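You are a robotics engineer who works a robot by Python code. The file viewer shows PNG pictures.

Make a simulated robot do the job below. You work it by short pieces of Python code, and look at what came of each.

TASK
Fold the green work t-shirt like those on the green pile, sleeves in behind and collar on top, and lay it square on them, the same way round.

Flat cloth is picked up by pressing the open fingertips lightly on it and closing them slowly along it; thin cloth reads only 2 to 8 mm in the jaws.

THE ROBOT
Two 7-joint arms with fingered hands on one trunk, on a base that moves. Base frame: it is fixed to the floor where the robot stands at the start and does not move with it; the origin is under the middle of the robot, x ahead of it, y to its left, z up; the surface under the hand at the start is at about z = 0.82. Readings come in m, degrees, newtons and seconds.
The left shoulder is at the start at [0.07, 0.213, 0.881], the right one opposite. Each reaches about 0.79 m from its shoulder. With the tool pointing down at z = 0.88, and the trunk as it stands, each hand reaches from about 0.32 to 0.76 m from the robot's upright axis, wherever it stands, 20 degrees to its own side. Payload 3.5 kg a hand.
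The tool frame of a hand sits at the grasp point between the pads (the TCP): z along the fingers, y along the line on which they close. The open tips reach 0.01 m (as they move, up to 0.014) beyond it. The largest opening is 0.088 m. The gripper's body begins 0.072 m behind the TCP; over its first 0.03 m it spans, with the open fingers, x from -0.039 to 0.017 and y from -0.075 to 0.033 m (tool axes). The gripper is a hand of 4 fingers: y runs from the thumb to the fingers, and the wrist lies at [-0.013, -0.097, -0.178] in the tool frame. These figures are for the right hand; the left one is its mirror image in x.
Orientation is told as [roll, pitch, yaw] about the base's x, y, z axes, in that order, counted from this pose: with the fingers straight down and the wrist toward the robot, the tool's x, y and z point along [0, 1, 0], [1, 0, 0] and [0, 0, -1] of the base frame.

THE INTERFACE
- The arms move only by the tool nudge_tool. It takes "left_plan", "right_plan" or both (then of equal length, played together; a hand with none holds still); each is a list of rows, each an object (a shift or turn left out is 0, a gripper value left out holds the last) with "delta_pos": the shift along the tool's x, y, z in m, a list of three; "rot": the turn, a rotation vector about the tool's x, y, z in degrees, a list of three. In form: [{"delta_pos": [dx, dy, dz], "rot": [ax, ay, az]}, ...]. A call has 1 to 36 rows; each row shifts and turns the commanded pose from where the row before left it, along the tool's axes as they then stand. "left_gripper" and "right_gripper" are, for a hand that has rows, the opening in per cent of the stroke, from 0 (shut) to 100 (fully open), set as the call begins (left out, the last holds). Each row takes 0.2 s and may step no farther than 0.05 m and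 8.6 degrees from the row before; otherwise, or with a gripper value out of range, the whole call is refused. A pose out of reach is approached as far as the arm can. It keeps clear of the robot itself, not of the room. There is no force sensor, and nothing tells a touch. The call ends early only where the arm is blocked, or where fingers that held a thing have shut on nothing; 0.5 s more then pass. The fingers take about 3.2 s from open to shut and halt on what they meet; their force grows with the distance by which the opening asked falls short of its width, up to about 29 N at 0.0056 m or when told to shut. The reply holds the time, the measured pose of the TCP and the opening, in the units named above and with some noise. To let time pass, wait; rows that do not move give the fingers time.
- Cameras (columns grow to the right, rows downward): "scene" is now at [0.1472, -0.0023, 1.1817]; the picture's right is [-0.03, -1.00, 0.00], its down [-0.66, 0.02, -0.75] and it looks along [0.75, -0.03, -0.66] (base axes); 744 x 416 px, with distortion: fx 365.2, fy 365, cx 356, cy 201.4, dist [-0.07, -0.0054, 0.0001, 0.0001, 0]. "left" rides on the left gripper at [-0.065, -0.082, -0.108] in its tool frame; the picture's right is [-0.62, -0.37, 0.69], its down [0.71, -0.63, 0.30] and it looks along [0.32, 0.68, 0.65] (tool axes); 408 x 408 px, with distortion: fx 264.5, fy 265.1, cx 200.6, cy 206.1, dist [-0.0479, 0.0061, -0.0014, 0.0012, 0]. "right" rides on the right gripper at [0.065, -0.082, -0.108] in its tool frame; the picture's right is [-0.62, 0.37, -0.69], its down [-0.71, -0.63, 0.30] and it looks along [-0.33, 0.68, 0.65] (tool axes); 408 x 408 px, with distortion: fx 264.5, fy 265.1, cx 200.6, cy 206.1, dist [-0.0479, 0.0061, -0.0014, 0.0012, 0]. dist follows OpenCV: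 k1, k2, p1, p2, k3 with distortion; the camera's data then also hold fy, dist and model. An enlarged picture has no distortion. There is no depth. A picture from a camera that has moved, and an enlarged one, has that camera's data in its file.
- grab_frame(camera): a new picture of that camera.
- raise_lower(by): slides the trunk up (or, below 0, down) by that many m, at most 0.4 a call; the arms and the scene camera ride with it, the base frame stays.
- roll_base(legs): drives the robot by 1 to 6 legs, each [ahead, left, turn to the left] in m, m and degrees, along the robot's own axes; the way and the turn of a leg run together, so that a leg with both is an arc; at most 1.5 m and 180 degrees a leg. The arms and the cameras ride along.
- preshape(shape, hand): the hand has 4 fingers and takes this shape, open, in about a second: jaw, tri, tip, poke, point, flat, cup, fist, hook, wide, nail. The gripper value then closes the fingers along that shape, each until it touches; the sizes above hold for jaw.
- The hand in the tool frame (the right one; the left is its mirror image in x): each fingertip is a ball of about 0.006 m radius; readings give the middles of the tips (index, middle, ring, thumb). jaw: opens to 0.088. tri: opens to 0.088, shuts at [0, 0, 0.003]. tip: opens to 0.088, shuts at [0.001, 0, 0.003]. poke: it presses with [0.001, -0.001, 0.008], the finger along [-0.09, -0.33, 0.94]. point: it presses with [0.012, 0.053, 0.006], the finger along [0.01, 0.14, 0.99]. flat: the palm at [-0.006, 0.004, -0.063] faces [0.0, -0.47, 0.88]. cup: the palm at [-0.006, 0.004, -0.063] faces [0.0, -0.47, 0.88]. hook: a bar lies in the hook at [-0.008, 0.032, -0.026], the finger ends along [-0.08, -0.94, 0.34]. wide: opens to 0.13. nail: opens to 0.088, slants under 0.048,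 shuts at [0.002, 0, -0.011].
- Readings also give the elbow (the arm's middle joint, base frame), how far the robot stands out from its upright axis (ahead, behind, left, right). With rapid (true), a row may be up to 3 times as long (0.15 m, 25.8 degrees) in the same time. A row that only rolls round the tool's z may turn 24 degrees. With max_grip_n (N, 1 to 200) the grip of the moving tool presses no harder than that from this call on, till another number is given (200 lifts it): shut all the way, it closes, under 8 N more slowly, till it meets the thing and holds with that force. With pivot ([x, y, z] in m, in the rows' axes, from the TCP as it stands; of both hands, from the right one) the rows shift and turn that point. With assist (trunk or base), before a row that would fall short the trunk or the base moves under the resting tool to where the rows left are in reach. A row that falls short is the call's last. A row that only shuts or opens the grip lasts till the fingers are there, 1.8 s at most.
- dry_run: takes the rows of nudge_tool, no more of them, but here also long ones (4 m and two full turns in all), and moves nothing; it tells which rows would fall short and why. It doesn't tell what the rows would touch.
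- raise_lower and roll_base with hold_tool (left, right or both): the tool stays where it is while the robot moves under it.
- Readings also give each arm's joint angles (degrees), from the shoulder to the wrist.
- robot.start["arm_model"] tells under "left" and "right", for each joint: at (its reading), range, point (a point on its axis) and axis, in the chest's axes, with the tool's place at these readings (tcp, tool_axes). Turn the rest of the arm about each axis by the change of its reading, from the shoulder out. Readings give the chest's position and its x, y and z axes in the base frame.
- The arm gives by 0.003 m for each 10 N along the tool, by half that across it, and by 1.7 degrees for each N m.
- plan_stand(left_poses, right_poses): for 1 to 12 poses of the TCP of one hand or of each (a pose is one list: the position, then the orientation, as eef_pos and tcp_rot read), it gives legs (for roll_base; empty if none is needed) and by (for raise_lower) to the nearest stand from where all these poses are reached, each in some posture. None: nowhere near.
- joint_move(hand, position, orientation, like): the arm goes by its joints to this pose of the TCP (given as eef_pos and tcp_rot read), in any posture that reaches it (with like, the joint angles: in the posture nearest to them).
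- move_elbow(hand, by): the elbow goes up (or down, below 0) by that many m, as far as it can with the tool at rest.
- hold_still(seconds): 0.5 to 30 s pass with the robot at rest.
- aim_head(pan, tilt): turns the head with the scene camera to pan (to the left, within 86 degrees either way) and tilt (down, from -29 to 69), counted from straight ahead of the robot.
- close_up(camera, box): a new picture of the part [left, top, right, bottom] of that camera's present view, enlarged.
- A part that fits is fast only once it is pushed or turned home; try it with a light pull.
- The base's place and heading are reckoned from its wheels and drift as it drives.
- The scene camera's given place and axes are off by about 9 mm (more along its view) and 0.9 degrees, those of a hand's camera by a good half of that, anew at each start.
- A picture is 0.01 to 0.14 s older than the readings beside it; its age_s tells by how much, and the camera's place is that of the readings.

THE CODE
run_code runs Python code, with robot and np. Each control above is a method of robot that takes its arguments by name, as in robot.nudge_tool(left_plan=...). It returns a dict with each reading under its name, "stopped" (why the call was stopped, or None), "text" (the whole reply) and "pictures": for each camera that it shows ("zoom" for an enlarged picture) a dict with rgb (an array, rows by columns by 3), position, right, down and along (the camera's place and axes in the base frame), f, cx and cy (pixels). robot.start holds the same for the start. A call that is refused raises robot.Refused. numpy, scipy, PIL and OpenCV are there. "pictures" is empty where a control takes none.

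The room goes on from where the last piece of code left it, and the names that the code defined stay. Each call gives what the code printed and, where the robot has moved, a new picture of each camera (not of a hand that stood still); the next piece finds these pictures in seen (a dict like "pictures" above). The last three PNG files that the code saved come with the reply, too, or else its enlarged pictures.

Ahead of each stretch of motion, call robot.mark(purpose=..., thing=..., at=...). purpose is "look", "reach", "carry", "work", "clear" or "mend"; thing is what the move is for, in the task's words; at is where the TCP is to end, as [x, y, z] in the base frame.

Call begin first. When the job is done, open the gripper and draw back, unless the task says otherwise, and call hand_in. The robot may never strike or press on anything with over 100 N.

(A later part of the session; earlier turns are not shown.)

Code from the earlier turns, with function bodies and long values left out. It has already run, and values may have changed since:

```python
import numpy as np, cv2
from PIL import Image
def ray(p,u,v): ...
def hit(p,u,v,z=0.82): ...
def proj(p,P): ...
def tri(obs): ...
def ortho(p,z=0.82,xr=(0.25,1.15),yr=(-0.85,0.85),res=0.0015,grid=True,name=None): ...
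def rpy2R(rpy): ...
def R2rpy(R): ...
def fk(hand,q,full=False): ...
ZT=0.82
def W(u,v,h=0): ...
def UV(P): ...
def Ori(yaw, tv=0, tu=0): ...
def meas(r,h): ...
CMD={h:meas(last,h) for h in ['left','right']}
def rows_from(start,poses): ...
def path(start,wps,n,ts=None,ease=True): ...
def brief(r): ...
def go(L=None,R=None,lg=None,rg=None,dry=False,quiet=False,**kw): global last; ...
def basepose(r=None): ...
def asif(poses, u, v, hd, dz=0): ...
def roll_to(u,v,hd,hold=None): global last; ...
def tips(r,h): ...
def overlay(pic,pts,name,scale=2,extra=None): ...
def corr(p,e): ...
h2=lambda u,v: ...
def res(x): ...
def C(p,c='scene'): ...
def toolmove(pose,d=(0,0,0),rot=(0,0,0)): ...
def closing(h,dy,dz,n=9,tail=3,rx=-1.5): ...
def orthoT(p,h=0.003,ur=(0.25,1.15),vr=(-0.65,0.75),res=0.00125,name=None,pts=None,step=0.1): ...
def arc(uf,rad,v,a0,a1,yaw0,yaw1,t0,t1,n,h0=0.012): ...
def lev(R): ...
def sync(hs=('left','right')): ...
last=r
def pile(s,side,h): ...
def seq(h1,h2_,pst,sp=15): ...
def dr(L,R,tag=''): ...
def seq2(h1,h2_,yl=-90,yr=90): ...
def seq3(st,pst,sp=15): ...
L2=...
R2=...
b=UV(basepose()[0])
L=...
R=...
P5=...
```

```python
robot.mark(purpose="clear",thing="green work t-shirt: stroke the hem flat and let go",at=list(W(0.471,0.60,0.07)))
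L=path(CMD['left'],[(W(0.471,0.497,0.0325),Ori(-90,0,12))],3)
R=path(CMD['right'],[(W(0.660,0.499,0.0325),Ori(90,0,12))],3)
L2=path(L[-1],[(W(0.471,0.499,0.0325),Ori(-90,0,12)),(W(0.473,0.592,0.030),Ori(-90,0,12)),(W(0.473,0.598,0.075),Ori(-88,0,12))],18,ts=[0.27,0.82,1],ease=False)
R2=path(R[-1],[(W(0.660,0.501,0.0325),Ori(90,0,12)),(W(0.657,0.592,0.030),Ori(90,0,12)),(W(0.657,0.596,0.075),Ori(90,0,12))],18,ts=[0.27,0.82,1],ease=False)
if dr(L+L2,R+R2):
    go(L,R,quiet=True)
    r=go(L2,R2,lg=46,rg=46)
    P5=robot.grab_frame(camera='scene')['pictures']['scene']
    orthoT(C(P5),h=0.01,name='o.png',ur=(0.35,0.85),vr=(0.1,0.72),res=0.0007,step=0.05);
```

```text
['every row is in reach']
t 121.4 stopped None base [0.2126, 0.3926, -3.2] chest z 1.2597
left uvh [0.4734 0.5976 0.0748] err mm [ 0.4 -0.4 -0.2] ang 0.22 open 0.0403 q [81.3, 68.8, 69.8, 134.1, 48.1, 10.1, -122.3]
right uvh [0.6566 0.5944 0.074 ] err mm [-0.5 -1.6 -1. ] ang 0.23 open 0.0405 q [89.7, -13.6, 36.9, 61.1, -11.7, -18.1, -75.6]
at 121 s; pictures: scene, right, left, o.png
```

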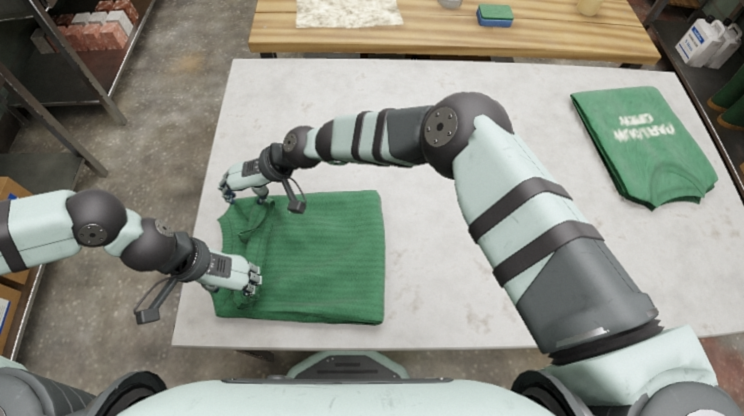

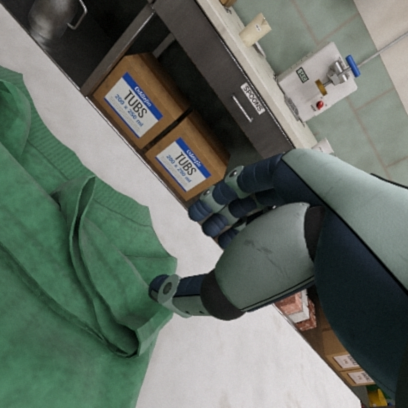

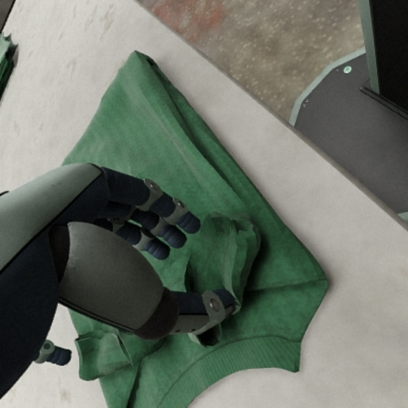

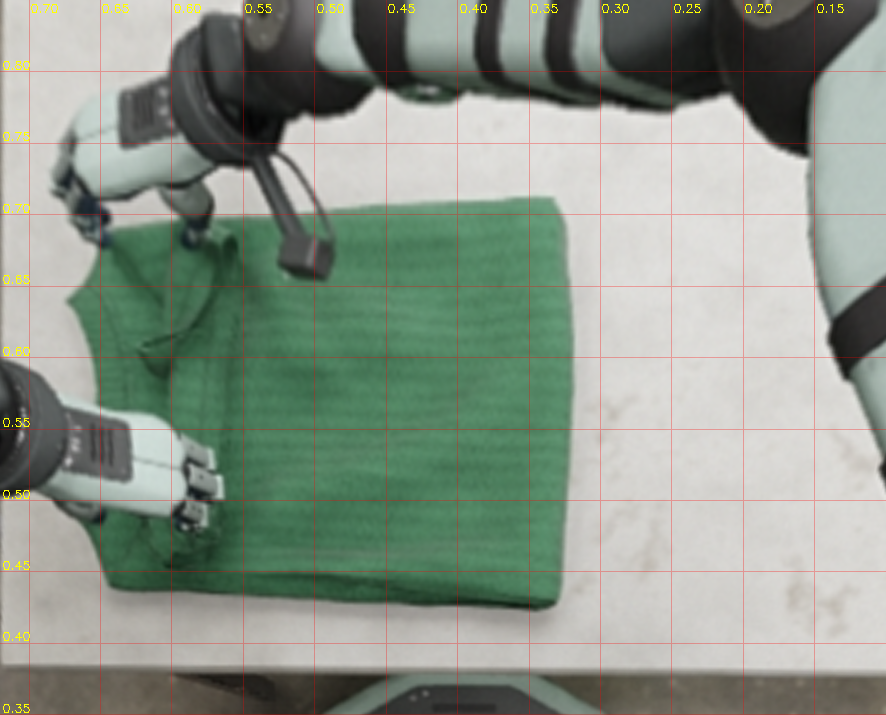

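```python
P10=dict(seen)
za=robot.close_up(camera='scene',box=[170,175,330,335])['pictures']['zoom']
zr=robot.close_up(camera='right',box=[0,150,230,380])['pictures']['zoom']
zl=robot.close_up(camera='left',box=[60,130,338,408])['pictures']['zoom']
for h in ['left','right']: print(h,UV(C(P10[h],h)['position']))
print(UV(C(za)['position']))
```

```text
left [0.4036 0.6547 0.1938]
right [0.5971 0.4899 0.1649]
[0.3137 0.3925 0.7133]
at 121 s; pictures: 150_zoom.png, 151_zoom.png, 152_zoom.png
```

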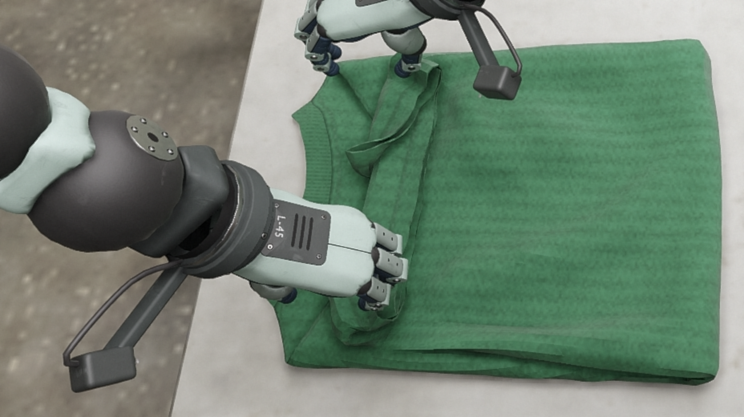

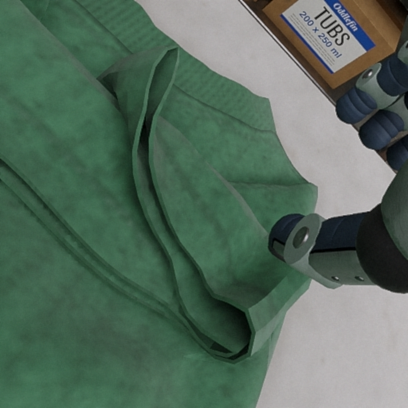

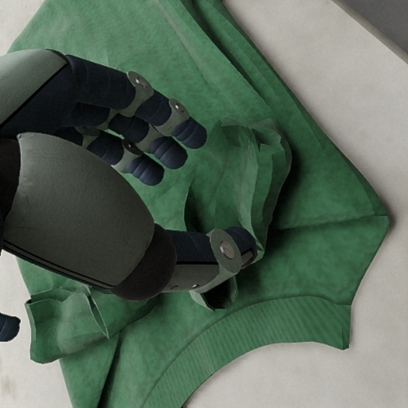

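```python
A=C(za);Rr=C(zr,'right');Ll=C(zl,'left')
for n,o in dict(flapcorner=[(A,347,152),(Rr,178,48)],farcorner=[(A,440,68),(Rr,245,358)],shF=[(A,331,62),(Rr,317,188)],colF=[(A,292,115),(Rr,270,100)],shN=[(A,287,365),(Ll,388,216)],tailN=[(A,385,338),(Ll,283,140)],flapcornerL=[(A,347,152),(Ll,32,358)]).items():
    X,e=tri(o); print(n,UV(X),np.round(e[0],4))
for uv in [(0,165),(80,240),(170,310)]: print('edge',UV(hit(Rr,*uv,0.838)))
for uv in [(428,165),(418,230),(408,300)]: print('edge s',UV(hit(A,*uv,0.838)))
orthoT(A,h=0.02,name='o.png',ur=(0.40,0.74),vr=(0.45,0.72),res=0.0004,step=0.02);
```

```text
flapcorner [0.5942 0.6139 0.0413] 0.0021
farcorner [0.6717 0.5474 0.0376] 0.0034
shF [0.6927 0.6496 0.0065] 0.0023
colF [0.6456 0.6778 0.0003] 0.0026
shN [0.4382 0.6417 0.0128] 0.0013
tailN [ 0.4594  0.5772 -0.0036] 0.0003
flapcornerL [0.5766 0.6036 0.091 ] 0.008
edge [0.5884 0.5576 0.018 ]
edge [0.6185 0.5543 0.018 ]
edge [0.6543 0.5536 0.018 ]
edge s [0.5906 0.554  0.018 ]
edge s [0.5366 0.5562 0.018 ]
edge s [0.4825 0.5579 0.018 ]
at 121 s; pictures: o.png
```

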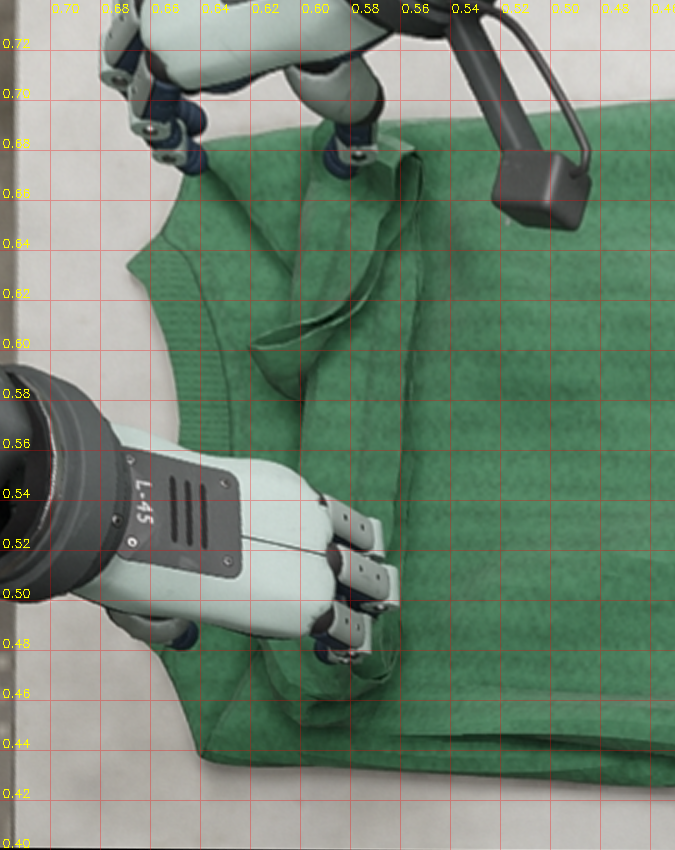

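```python
robot.mark(purpose="mend",thing="green work t-shirt: spread the turned-back hem flat",at=list(W(0.487,0.587,0.02)))
sync()
L=path(CMD['left'],[(W(0.484,0.552,0.066),Ori(-90,0,9)),(W(0.487,0.541,0.04),Ori(-90,0,8)),(W(0.487,0.543,0.013),Ori(-90,0,8))],11,ts=[0.45,0.7,1])
R=path(CMD['right'],[(W(0.648,0.544,0.066),Ori(90,0,9)),(W(0.645,0.531,0.04),Ori(90,0,8)),(W(0.645,0.533,0.0145),Ori(90,0,8))],11,ts=[0.45,0.7,1])
r=go(L,R,lg=0,rg=0)
eL=meas(r,'left')[0][2]-CMD['left'][0][2]; eR=meas(r,'right')[0][2]-CMD['right'][0][2]
print(eL,eR)
```

```text
t 124.1 stopped None base [0.2126, 0.3925, -3.2] chest z 1.2595
left uvh [0.4862 0.5421 0.0159] err mm [-0.9 -0.9  2.9] ang 0.32 open 0.0 q [70.8, 55.8, 68.4, 122.0, 36.1, 12.2, -127.8]
right uvh [0.6454 0.5351 0.0183] err mm [0.5 2.1 3.8] ang 0.4 open 0.0 q [86.5, -9.4, 30.5, 65.4, -14.5, -14.8, -80.2]
0.0029000000000001247 0.0038000000000001366
at 124 s; pictures: scene, right, left
```

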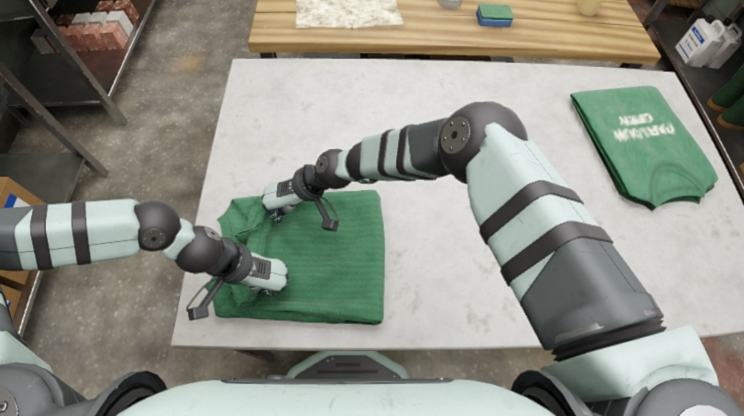

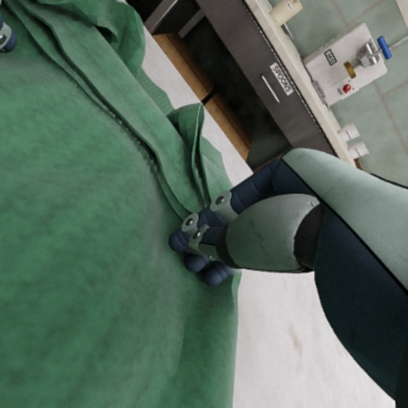

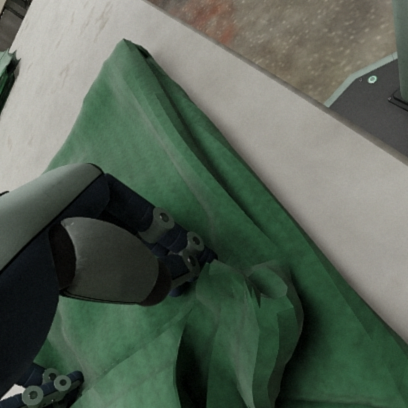

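```python
print(last['left_fingertips'],last['right_fingertips'])
for h in ['left','right']: print(h,[UV(x) for x in tips(last,h)])
robot.close_up(camera='right',box=[120,160,280,320])
robot.close_up(camera='left',box=[130,180,310,360]);
```

```text
[[-0.0045, -0.0042, 0.0019], [0.0086, -0.0005, 0.0022], [0.023, -0.0012, 0.0013], [0.001, 0.0001, -0.0007]] [[0.0066, 0.0001, 0.0029], [-0.0107, -0.0019, 0.002], [-0.0223, -0.0019, -0.0006], [-0.0013, 0.005, 0.0006]]
left [array([0.4817, 0.5465, 0.0146]), array([0.4948, 0.5429, 0.0138]), array([0.5092, 0.5435, 0.0148]), array([0.4872, 0.5419, 0.0166])]
right [array([0.6388, 0.5356, 0.0154]), array([0.6561, 0.5336, 0.0161]), array([0.6677, 0.5332, 0.0187]), array([0.6467, 0.5401, 0.0184])]
at 127 s; pictures: 155_zoom.png, 156_zoom.png
```

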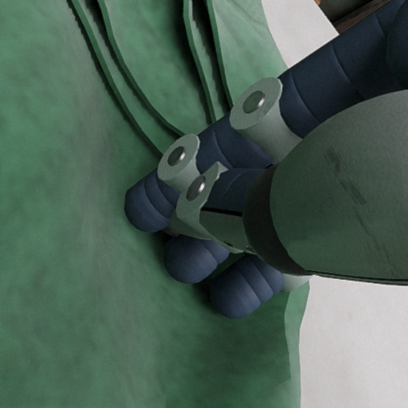

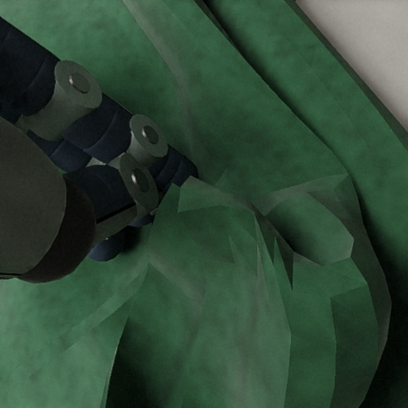

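```python
def spread(h,dy,n=17,dz=0.0,lead=1):
    s=CMD[h]; return [toolmove(s,(0,dy*max(0,i-lead)/(n-lead),dz*min(1,i/6))) for i in range(1,n+1)]
L=spread('left',-0.048,dz=0.0005); R=spread('right',0.048,dz=0.001)
if dr(L,R):
    r=go(L,R,lg=100,rg=100)
    P5=robot.close_up(camera='scene',box=[170,175,330,335])['pictures']['zoom']
    Image.fromarray(P5['rgb']).save('z.png')
```

```text
['every row is in reach']
t 138.9 stopped None base [0.2126, 0.3925, -3.2] chest z 1.2593
left uvh [0.4871 0.5884 0.0224] err mm [-0.  -2.2  3.2] ang 1.01 open 0.0806 q [73.5, 64.8, 66.6, 122.1, 36.1, 5.7, -134.5]
right uvh [0.6455 0.5816 0.0228] err mm [0.6 0.9 2.6] ang 0.56 open 0.0791 q [84.3, -16.3, 32.0, 56.8, -10.8, -17.1, -76.4]
at 140 s; pictures: scene, right, left, z.png
```

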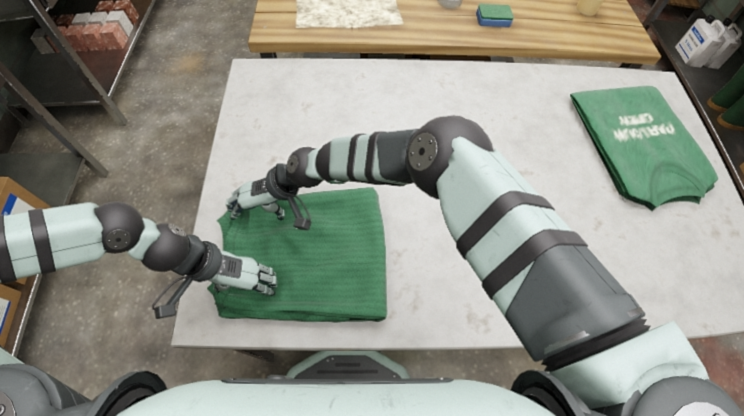

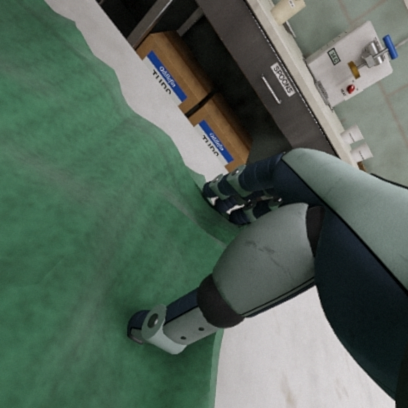

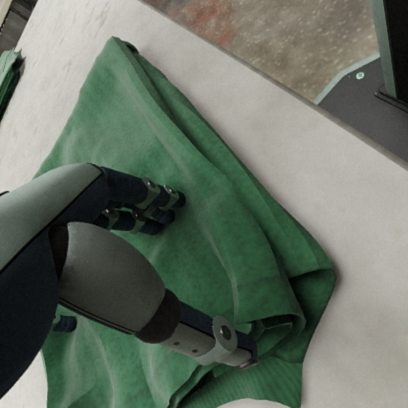

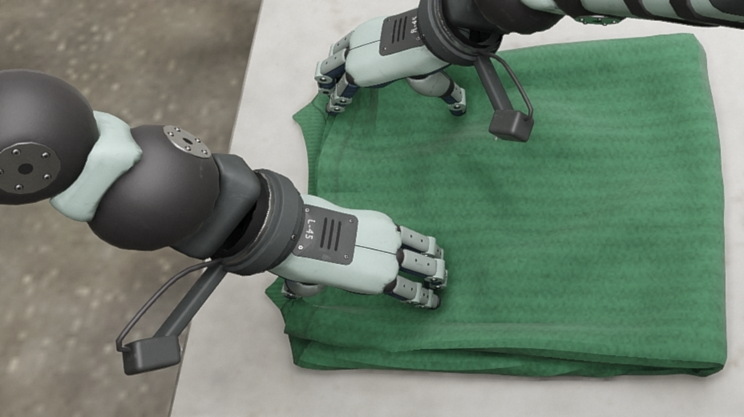

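```python
robot.mark(purpose="reach",thing="folded green work t-shirt: both shoulder corners",at=list(W(0.475,0.61,0.015)))
ST=(0.22,0.13,55); SP=15
cl=asif([(W(0.476,0.605,0.11),lev(Ori(90-SP)))],*ST)[0]; cr=asif([(W(0.661,0.605,0.11),lev(Ori(90+SP)))],*ST)[0]
print(UV(cl[0]),UV(cr[0]))
upL=(CMD['left'][0]+[0,0,0.05],CMD['left'][1]); upR=(CMD['right'][0]+[0,0,0.05],CMD['right'][1])
L=path(CMD['left'],[upL,cl],23,ts=[0.17,1]); R=path(CMD['right'],[upR,cr],23,ts=[0.17,1])
def rest(st,pst,vp=0.61,sp=15):
    out=[]
    for u1,yaw,side in [(0.476,90-sp,1),(0.661,90+sp,-1)]:
        b=[(W(u1,vp,0.015),Ori(yaw)),(W(u1,vp-0.02,0.2),Ori(yaw,0,10)),(W(u1,vp-0.04,0.36),Ori(yaw,0,25))]
        c=[(pile(0.25,side*0.093,0.36),Ori(9-side*sp,-25)),(pile(-0.02,side*0.093,0.35),Ori(9-side*sp,-35)),(pile(0.13,side*0.093,0.2),Ori(9-side*sp,-15)),(pile(0.27,side*0.093,0.06),Ori(9-side*sp,0)),(pile(0.38,side*0.093,0.06),Ori(9-side*sp,12))]
        out.append(asif(b,*st)+asif(c,*pst))
    return out
a,b=rest(ST,(0.21,-0.28,0))
ok=dr(L+a,R+b)
print(max(np.linalg.norm(x['rot']) for x in rows_from(CMD['left'],L)))
if ok:
    r=go(L,R,lg=62,rg=62)
    P5=robot.close_up(camera='scene',box=[190,165,410,345])['pictures']['zoom']
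    orthoT(C(P5),h=0.012,name='o.png',ur=(0.38,0.76),vr=(0.27,0.73),res=0.0005,step=0.05);
```

```text
[0.7279 0.464  0.11  ] [0.8335 0.3121 0.11  ]
 ['right hand would fall short: row 28 (row 28: the arm is stretched; short by 0.008 m and 0.0 degrees; another posture of the arm reaches the last pose; with assist the rob']
7.408316881135551
at 141 s; pictures: scene
```

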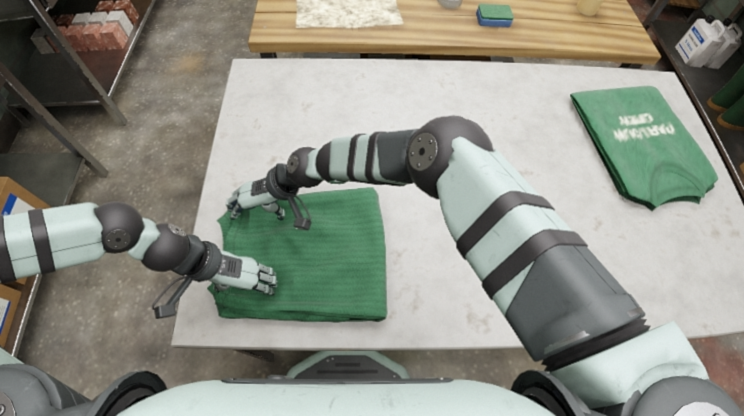

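```python
a,b=rest(ST,(0.235,-0.28,0))
if dr(L+a,R+b):
    r=go(L,R,lg=62,rg=62)
    P5=robot.close_up(camera='scene',box=[190,165,410,345])['pictures']['zoom']
    orthoT(C(P5),h=0.012,name='o.png',ur=(0.38,0.76),vr=(0.27,0.73),res=0.0005,step=0.05);
```

```text
['every row is in reach']
t 149.8 stopped None base [0.2126, 0.3925, -3.2] chest z 1.26
left uvh [0.7282 0.4632 0.1102] err mm [ 0.2 -0.7  0.2] ang 0.28 open 0.0564 q [97.8, 5.7, 58.9, 90.5, 69.9, 29.7, 16.6]
right uvh [0.8341 0.3121 0.1102] err mm [ 0.6 -0.   0.2] ang 0.24 open 0.0558 q [98.9, 11.8, 31.6, 60.4, -0.6, -19.4, -62.3]
at 150 s; pictures: scene, right, left, o.png
```

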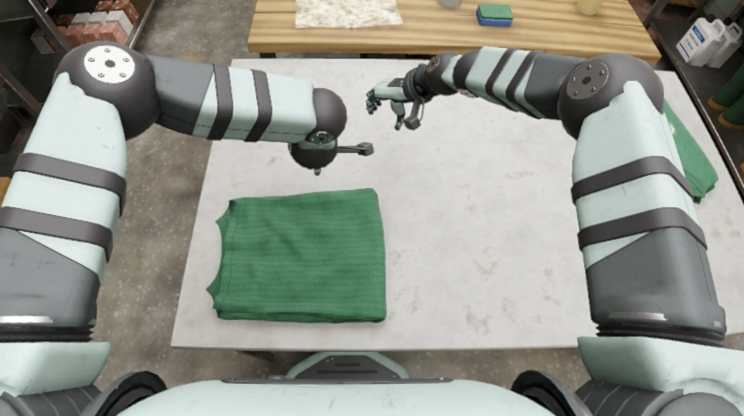

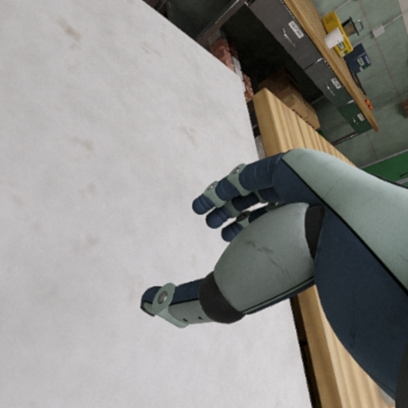

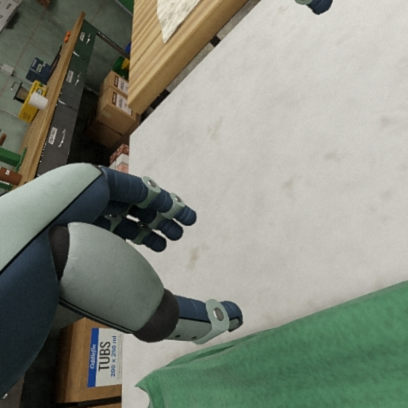

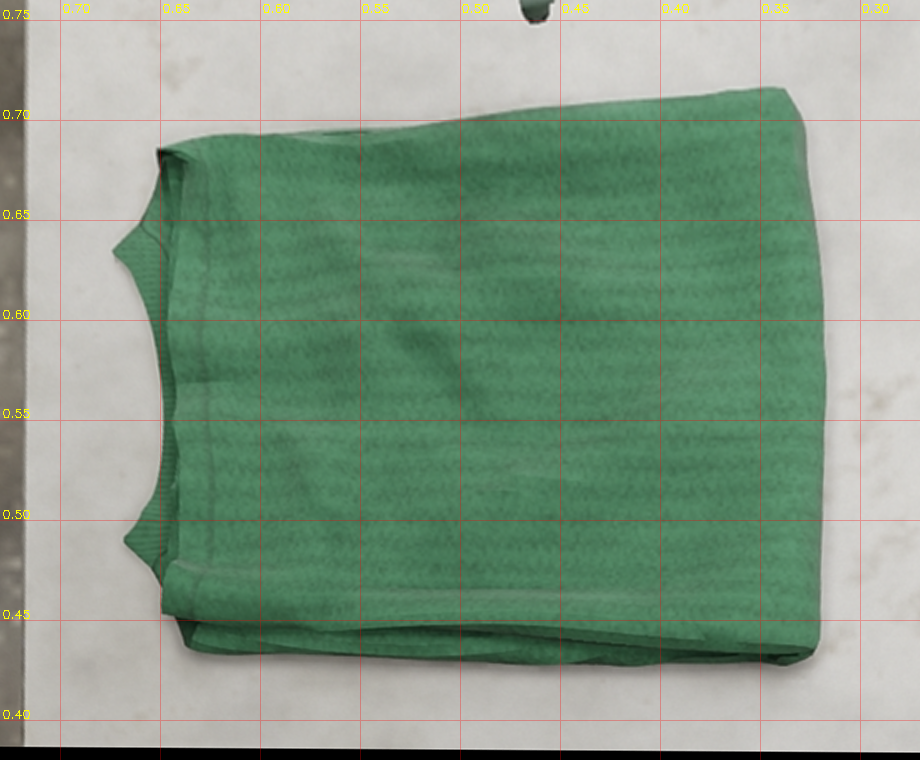

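```python
roll_to(0.22,0.125,55)
P5=robot.grab_frame(camera='scene')['pictures']['scene']
orthoT(C(P5),h=0.012,name='o.png',ur=(0.33,0.85),vr=(0.2,0.78),res=0.0007,step=0.05); print(UV(basepose()[0]))
```

```text
t 152.8 stopped None base [0.2227, 0.1133, 51.4] chest z 1.26
left uvh [0.477  0.599  0.1098] err mm [0. 0. 0.] ang 0.0 open 0.0564 q [97.8, 5.7, 58.8, 90.4, 69.8, 29.6, 16.6]
right uvh [0.6616 0.597  0.1104] err mm [0. 0. 0.] ang 0.0 open 0.0558 q [98.9, 11.7, 31.6, 60.3, -0.5, -19.5, -62.3]
[ 0.2165  0.1248 -0.82  ]
at 153 s; pictures: scene, right, left, o.png
```

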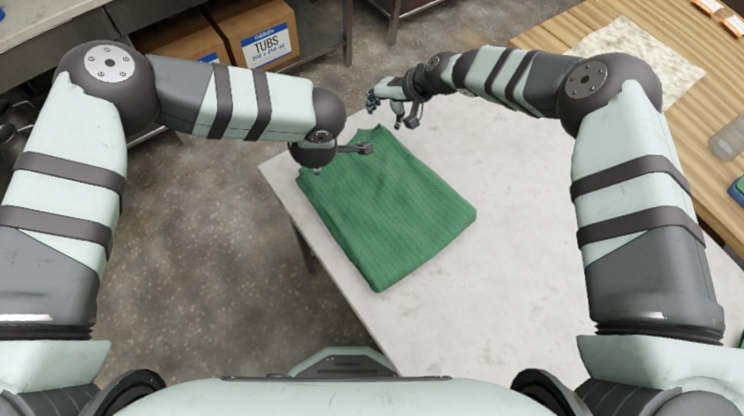

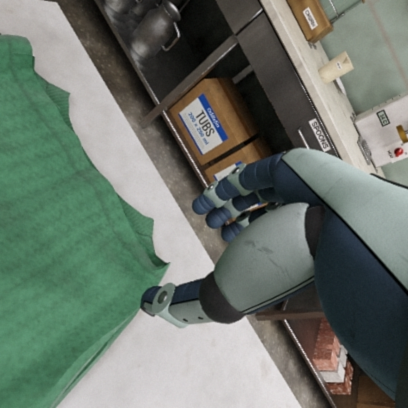

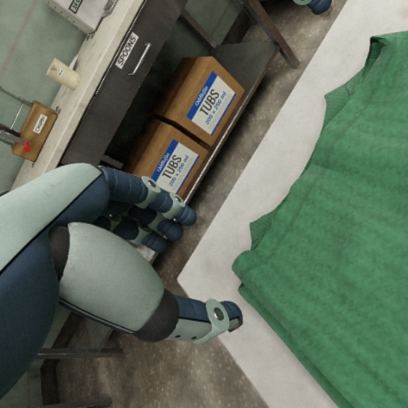

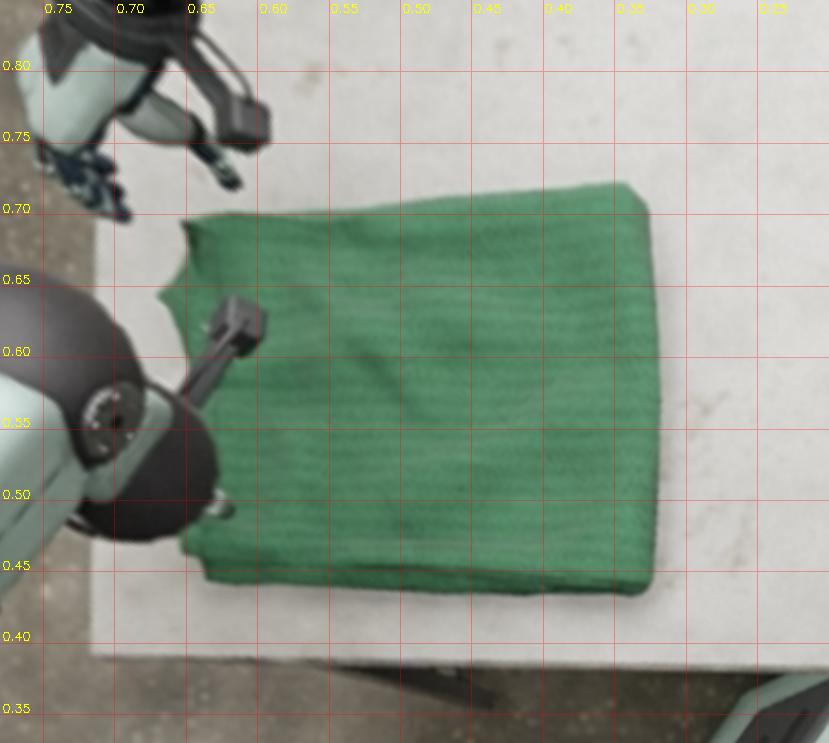

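```python
gL=(0.481,0.599); gR=(0.663,0.599)
L=path(CMD['left'],[(W(*gL,0.042),lev(Ori(90-SP)))],5)
R=path(CMD['right'],[(W(*gR,0.042),lev(Ori(90+SP)))],5)
if dr(L,R):
    r=go(L,R)
    P9=dict(left=robot.grab_frame(camera='left')['pictures']['left'],right=robot.grab_frame(camera='right')['pictures']['right'])
    for h in ['left','right']:
        t=tips(last,h); g=t.copy(); g[:,2]=ZT+0.018
        overlay(C(P9[h],h),t,'ov_%s.png'%h,extra=g); print(h,[UV(x) for x in t])
```

```text
['every row is in reach']
t 154.1 stopped None base [0.2228, 0.1131, 51.4] chest z 1.2602
left uvh [0.4812 0.5988 0.042 ] err mm [ 0.2 -0.2  0. ] ang 0.33 open 0.0564 q [89.3, 1.7, 53.2, 80.9, 62.1, 33.2, 13.9]
right uvh [0.6641 0.5987 0.0422] err mm [ 1.1 -0.4  0.2] ang 0.2 open 0.0558 q [85.9, 8.0, 31.1, 45.0, -4.8, -22.6, -63.9]
left [array([0.4946, 0.6292, 0.0391]), array([0.4815, 0.6332, 0.0406]), array([0.4681, 0.6376, 0.0419]), array([0.4723, 0.5666, 0.038 ])]
right [array([0.6508, 0.6289, 0.0395]), array([0.6643, 0.6333, 0.0406]), array([0.6784, 0.6367, 0.0428]), array([0.6731, 0.5656, 0.038 ])]
at 154 s; pictures: scene, right, left, ov_left.png, ov_right.png
```

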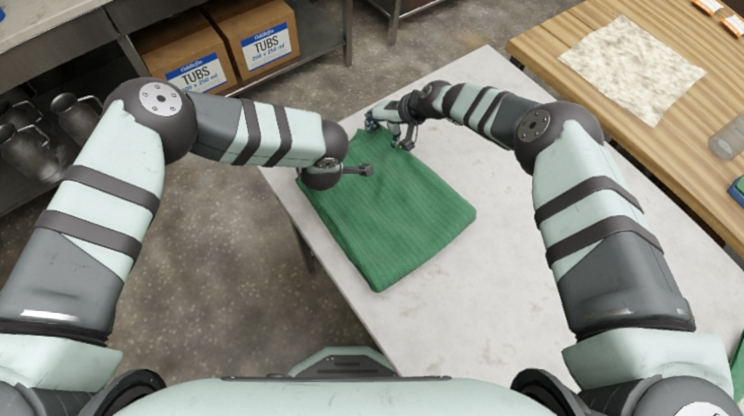

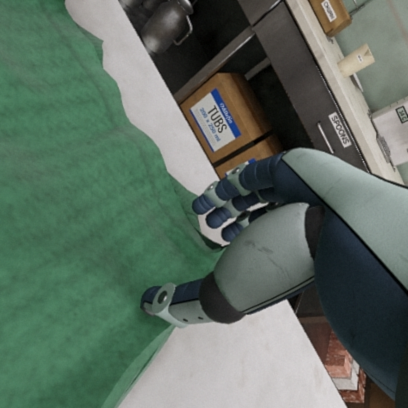

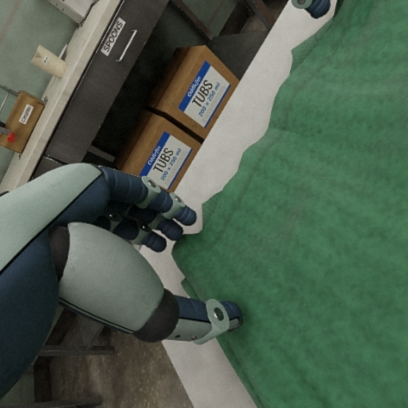

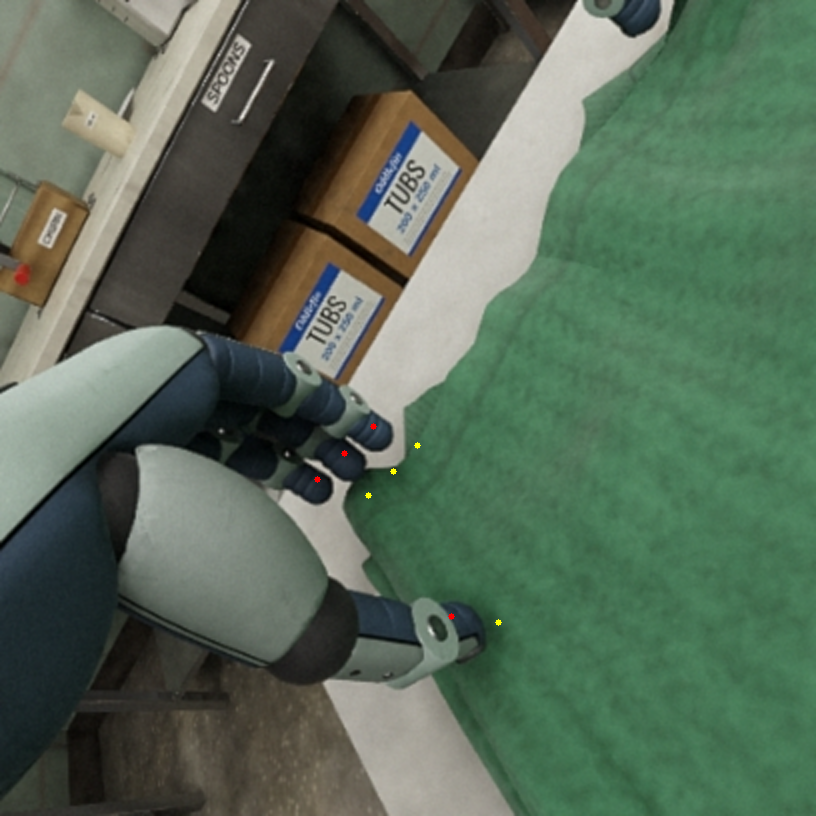

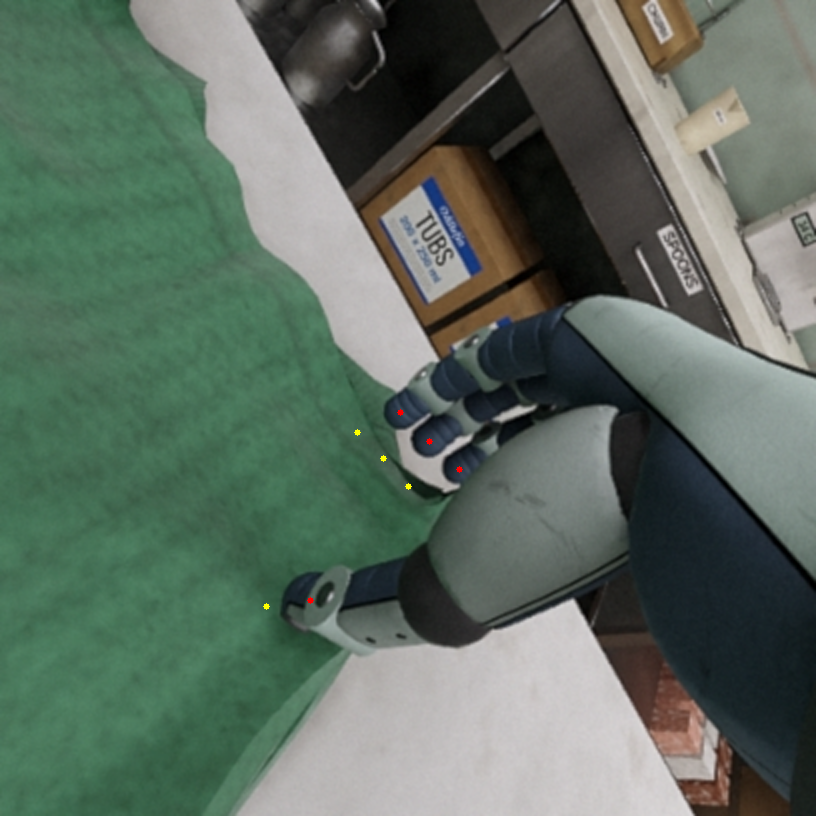

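```python
gL=(0.480,0.594); gR=(0.662,0.594)
L=path(CMD['left'],[(W(*gL,0.030),lev(Ori(90-SP))),(W(*gL,0.0115),lev(Ori(90-SP)))],6)
R=path(CMD['right'],[(W(*gR,0.030),lev(Ori(90+SP))),(W(*gR,0.013),lev(Ori(90+SP)))],6)
r=go(L,R)
eL=meas(r,'left')[0][2]-CMD['left'][0][2]; eR=meas(r,'right')[0][2]-CMD['right'][0][2]
print(eL,eR)
if 0.0012<eL<0.009 and 0.0012<eR<0.009:
    r=go(closing('left',-0.018,0.0035-eL,n=9,rx=0),closing('right',-0.018,0.0035-eR,n=9,rx=0),lg=0,rg=0)
    print(r['left_fingertips'],r['right_fingertips'])
```

```text
t 155.8 stopped None base [0.2228, 0.1131, 51.4] chest z 1.2604
left uvh [0.4806 0.5931 0.0154] err mm [ 0.6 -1.   3.9] ang 0.32 open 0.0563 q [85.7, 0.0, 51.0, 76.8, 58.7, 34.0, 12.5]
right uvh [0.6623 0.5943 0.019 ] err mm [0.3 0.3 6. ] ang 0.36 open 0.0553 q [81.0, 6.6, 30.9, 39.2, -6.0, -23.6, -64.3]
0.0039000000000001256 0.006000000000000005
t 158.8 stopped None base [0.2228, 0.1131, 51.4] chest z 1.2601
left uvh [0.4771 0.5767 0.0157] err mm [ 1.7 -0.   4.3] ang 0.51 open 0.0043 q [85.5, -0.8, 51.7, 79.8, 61.8, 36.0, 16.7]
right uvh [0.6655 0.5782 0.0205] err mm [-1.1  1.7  5.5] ang 0.53 open 0.0009 q [84.1, 10.0, 29.9, 47.4, -7.5, -19.8, -65.3]
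[[-0.0043, 0.0041, 0.0033], [0.011, 0.0025, 0.0035], [0.0239, -0.0001, 0.0006], [0.0003, -0.0147, 0.0017]] [[0.0051, 0.0018, 0.0035], [-0.0103, 0.0023, 0.0027], [-0.0246, -0.0015, 0.0003], [0.0, -0.016, 0.0017]]
at 159 s; pictures: scene, right, left
```

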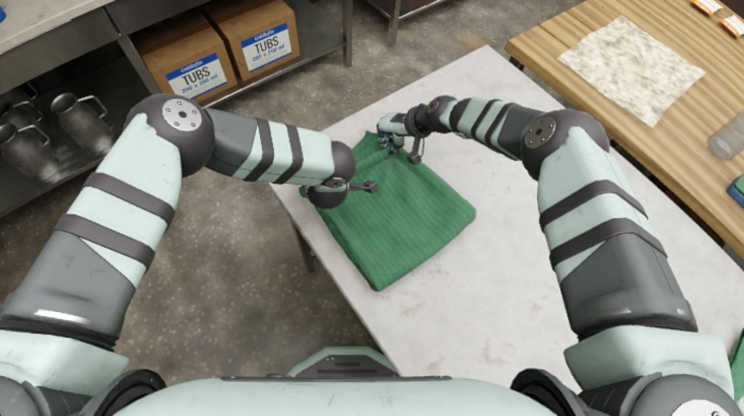

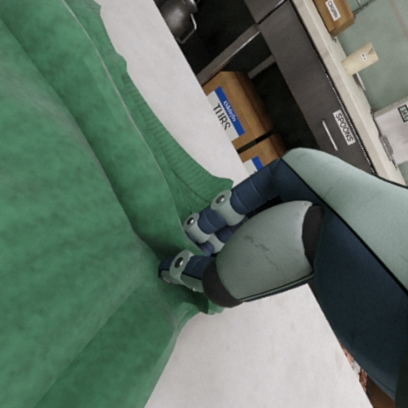

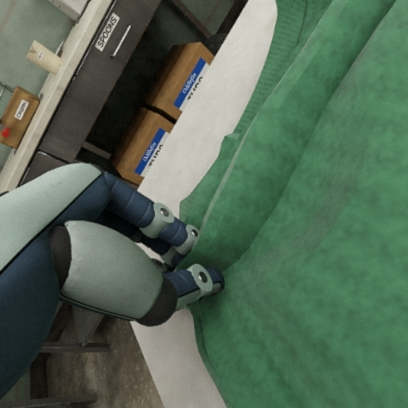

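```python
print('collar tip',UV(hit(C(seen['right'],'right'),233,181,0.825)),UV(hit(C(seen['left'],'left'),277,8,0.825)))
robot.mark(purpose="carry",thing="folded green work t-shirt onto the green pile",at=list(pile(0.26,0,0.065)))
pL=UV(CMD['left'][0]); pR=UV(CMD['right'][0])
L=path(CMD['left'],[(W(0.476,0.572,0.085),Ori(90-SP,0,2))],7)
R=path(CMD['right'],[(W(0.666,0.572,0.085),Ori(90+SP,0,2))],7)
if dr(L,R):
    r=go(L,R); print(r['left_fingertips'],r['right_fingertips'])
    robot.close_up(camera='scene',box=[270,90,490,300])
```

```text
collar tip [0.6574 0.6822 0.005 ] [0.6515 0.6525 0.005 ]
 ['every row is in reach']
t 162.5 stopped None base [0.2228, 0.1131, 51.4] chest z 1.2603
left uvh [0.4761 0.5712 0.0857] err mm [ 0.  -0.8  0.7] ang 0.26 open 0.0 q [95.4, 0.3, 56.0, 90.3, 71.7, 30.8, 24.6]
right uvh [0.6664 0.5709 0.0857] err mm [ 0.4 -1.2  0.7] ang 0.17 open 0.0 q [98.0, 14.4, 28.4, 64.9, -5.1, -15.6, -64.0]
[[-0.0061, 0.0023, 0.003], [0.0087, 0.001, 0.005], [0.0237, -0.0006, 0.0002], [-0.0012, -0.0141, 0.0031]] [[0.0051, 0.0018, 0.0035], [-0.0099, 0.0006, 0.0034], [-0.0229, -0.0029, 0.0001], [0.0005, -0.0153, 0.003]]
at 163 s; pictures: scene, right, left, 180_zoom.png
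```

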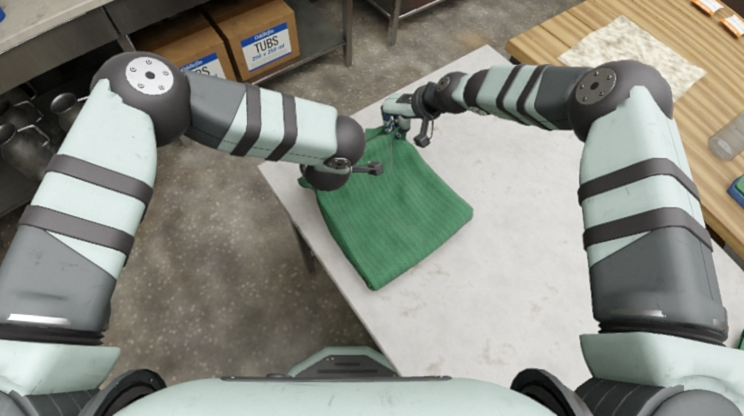

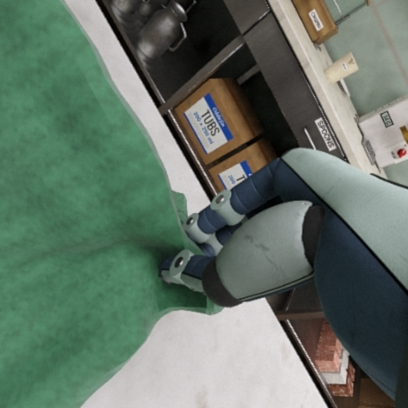

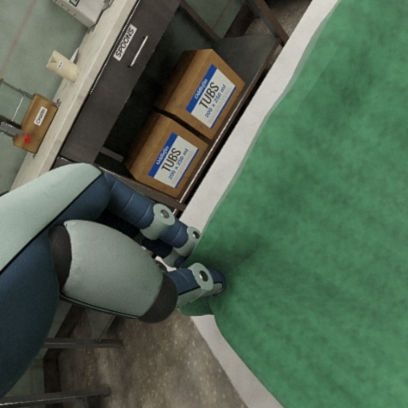

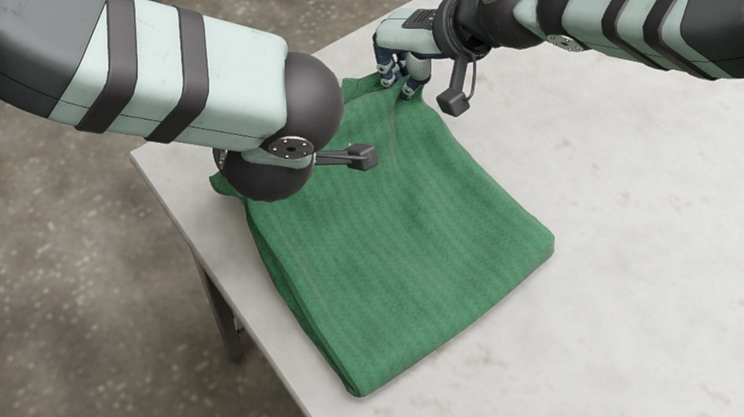

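```python
zs=robot.close_up(camera='scene',box=[345,95,445,165])['pictures']['zoom']
zr=robot.close_up(camera='right',box=[120,160,280,330])['pictures']['zoom']
zl=robot.close_up(camera='left',box=[130,190,280,340])['pictures']['zoom']
X,e=tri([(C(seen['scene']),364.5,129.5),(C(seen['right'],'right'),185,196)]); print(UV(X),e)
print(proj(C(seen['right'],'right'),np.array([W(0.695,0.62,0.003),W(0.65,0.66,0.003),W(0.70,0.55,0.003)])))
print(proj(C(seen['left'],'left'),np.array([W(0.443,0.62,0.003),W(0.495,0.66,0.003),W(0.443,0.55,0.003)])))
print(proj(C(seen['scene']),np.array([W(0.443,0.62,0.003),W(0.443,0.55,0.003)])))
```

```text
[0.6458 0.6442 0.036 ] [0.002721437569515571, 0.002721437569515436]
[[171.2718 264.0869]
 [171.0954 204.4115]
 [119.4327 324.8821]]
[[215.6816 273.5229]
 [220.9888 207.0985]
 [267.9811 331.8129]]
[[298.3311 186.1915]
 [315.4193 208.8781]]
at 163 s; pictures: 182_zoom.png, 183_zoom.png, 184_zoom.png
```

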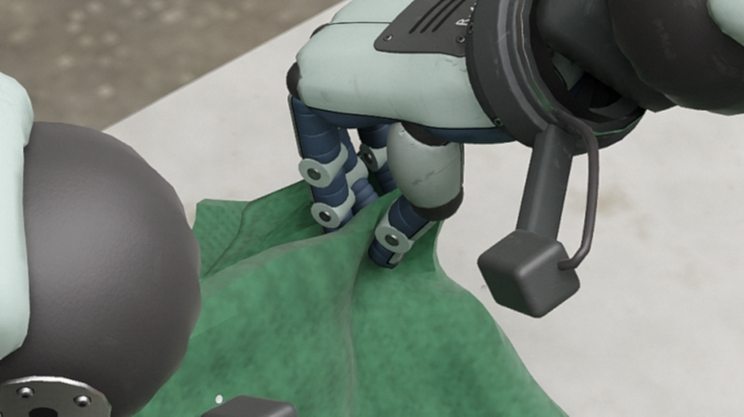

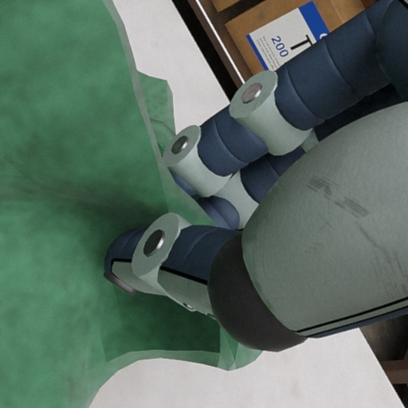

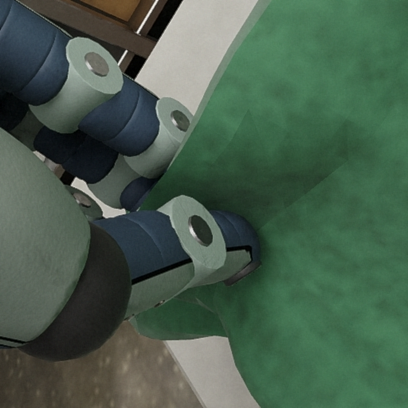

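```python
sc=C(seen['scene'])
print('tip on table',UV(hit(sc,364.5,129.5,0.823)),UV(hit(C(seen['right'],'right'),185,196,0.823)),'corner',UV(hit(sc,298,183,0.823)))
zs=robot.close_up(camera='scene',box=[275,155,385,270])['pictures']['zoom']
zs2=robot.close_up(camera='scene',box=[345,110,405,150])['pictures']['zoom']
```

```text
tip on table [0.66   0.6623 0.003 ] [0.6513 0.6848 0.003 ] corner [0.4468 0.6275 0.003 ]
at 163 s; pictures: 185_zoom.png, 186_zoom.png
```

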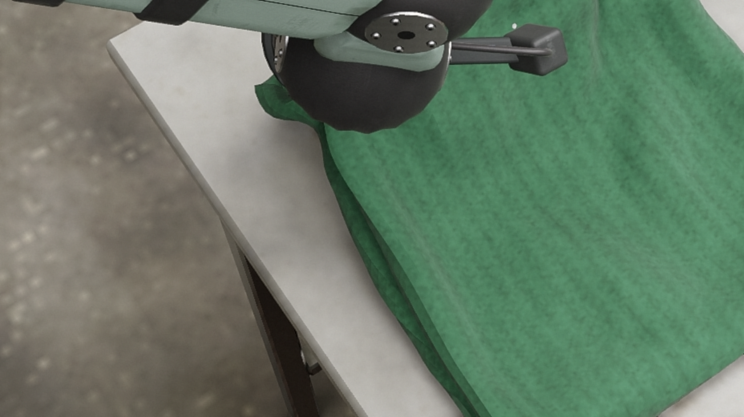

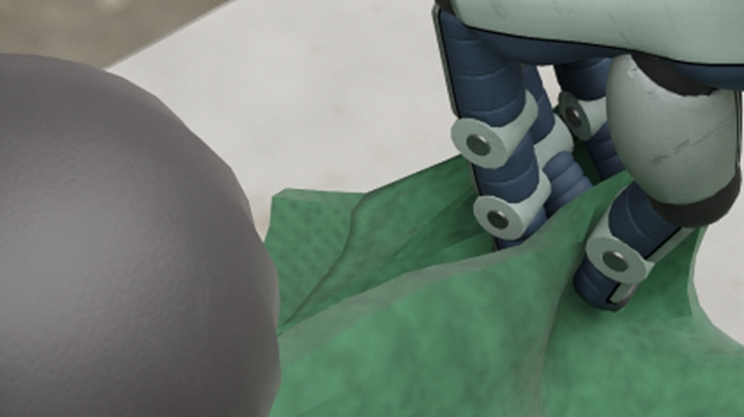

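```python
L=path(CMD['left'],[(W(0.476,0.575,0.21),Ori(90-SP,0,12))],8)
R=path(CMD['right'],[(W(0.666,0.575,0.21),Ori(90+SP,0,12))],8)
L2=path(L[-1],[(W(0.476,0.575,0.36),Ori(90-SP,0,25))],10)
R2=path(R[-1],[(W(0.666,0.575,0.36),Ori(90+SP,0,25))],10)
if dr(L+L2,R+R2):
    r=go(L,R); print(r['left_fingertips'],r['right_fingertips'])
    robot.close_up(camera='scene',box=[250,60,490,300])
```

```text
['every row is in reach']
t 165.2 stopped None base [0.2228, 0.1131, 51.4] chest z 1.2606
left uvh [0.4768 0.5737 0.2103] err mm [ 0.8 -1.3  0.3] ang 0.24 open 0.0 q [122.4, -10.4, 47.9, 104.1, 71.1, 14.8, 39.9]
right uvh [0.6663 0.5729 0.2107] err mm [ 0.2 -2.2  0.7] ang 0.09 open 0.0 q [115.2, 23.7, 31.3, 82.7, -4.3, -10.9, -66.2]
[[-0.0061, 0.0023, 0.003], [0.0102, 0.0012, 0.0052], [0.0237, -0.0006, 0.0002], [-0.0012, -0.0141, 0.0031]] [[0.0051, 0.0018, 0.0035], [-0.0099, 0.0006, 0.0034], [-0.0229, -0.0029, 0.0001], [0.0005, -0.0153, 0.003]]
at 166 s; pictures: scene, right, left, 189_zoom.png
```

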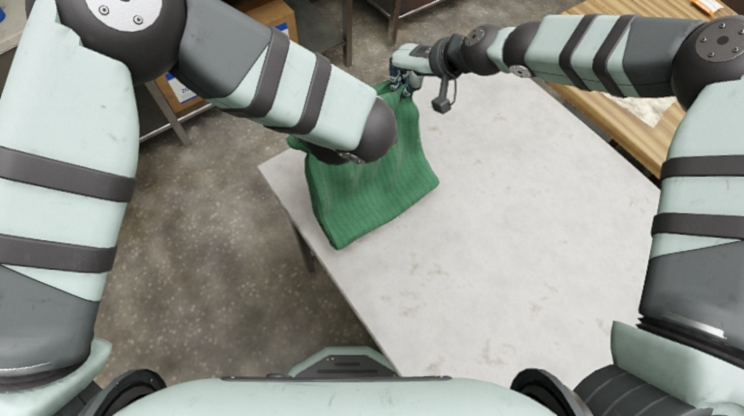

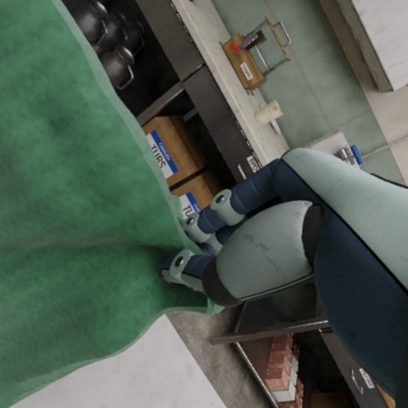

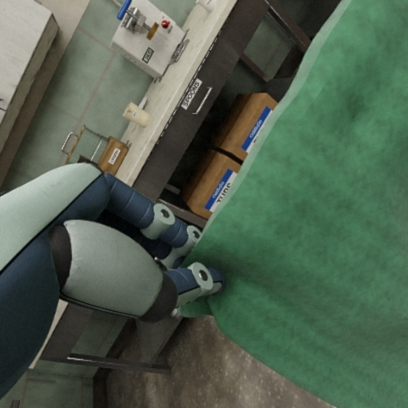

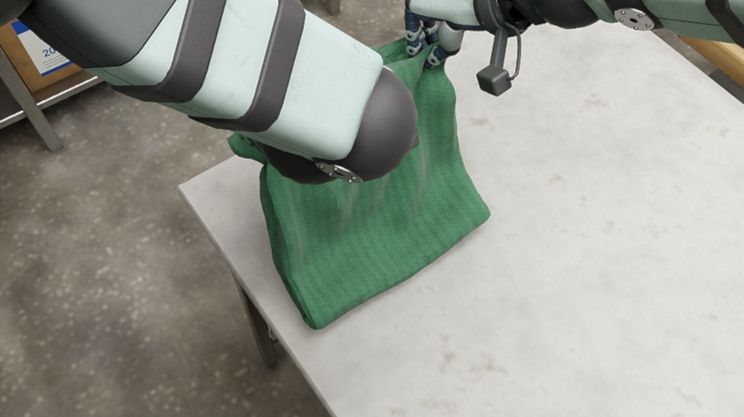

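```python
PST=(0.235,-0.28,0); HS=0.095
cl=asif([(pile(0.23,HS,0.36),Ori(9-SP,-25))],*PST)[0]; cr=asif([(pile(0.23,-HS,0.36),Ori(9+SP,-25))],*PST)[0]
print(UV(cl[0]),UV(cr[0]))
L=path(CMD['left'],[(W(0.478,0.575,0.315),Ori(90-SP,0,20)),cl],18,ts=[0.4,1])
R=path(CMD['right'],[(W(0.668,0.572,0.315),Ori(90+SP,0,20)),cr],18,ts=[0.4,1])
print([round(float(np.linalg.norm(a[0]-b[0])),3) for a,b in zip(L,R)])
if dr(L,R):
    r=go(L,R)
    robot.close_up(camera='scene',box=[250,20,500,270])
```

```text
[0.5157 0.5692 0.36  ] [0.6861 0.485  0.36  ]
[0.19, 0.19, 0.19, 0.19, 0.19, 0.19, 0.19, 0.19, 0.189, 0.188, 0.187, 0.186, 0.186, 0.186, 0.186, 0.187, 0.189, 0.19]
 ['every row is in reach']
t 170.5 stopped None base [0.2228, 0.1131, 51.4] chest z 1.2607
left uvh [0.516  0.5679 0.3608] err mm [ 0.2 -1.4  0.8] ang 0.28 open 0.0 q [144.9, 1.9, 50.3, 116.7, 52.4, 24.7, 14.1]
right uvh [0.686  0.4831 0.3604] err mm [-0.2 -2.   0.4] ang 0.26 open 0.0 q [149.6, 35.9, 27.9, 119.4, 17.0, 20.2, -46.6]
at 172 s; pictures: scene, right, left, 193_zoom.png
```

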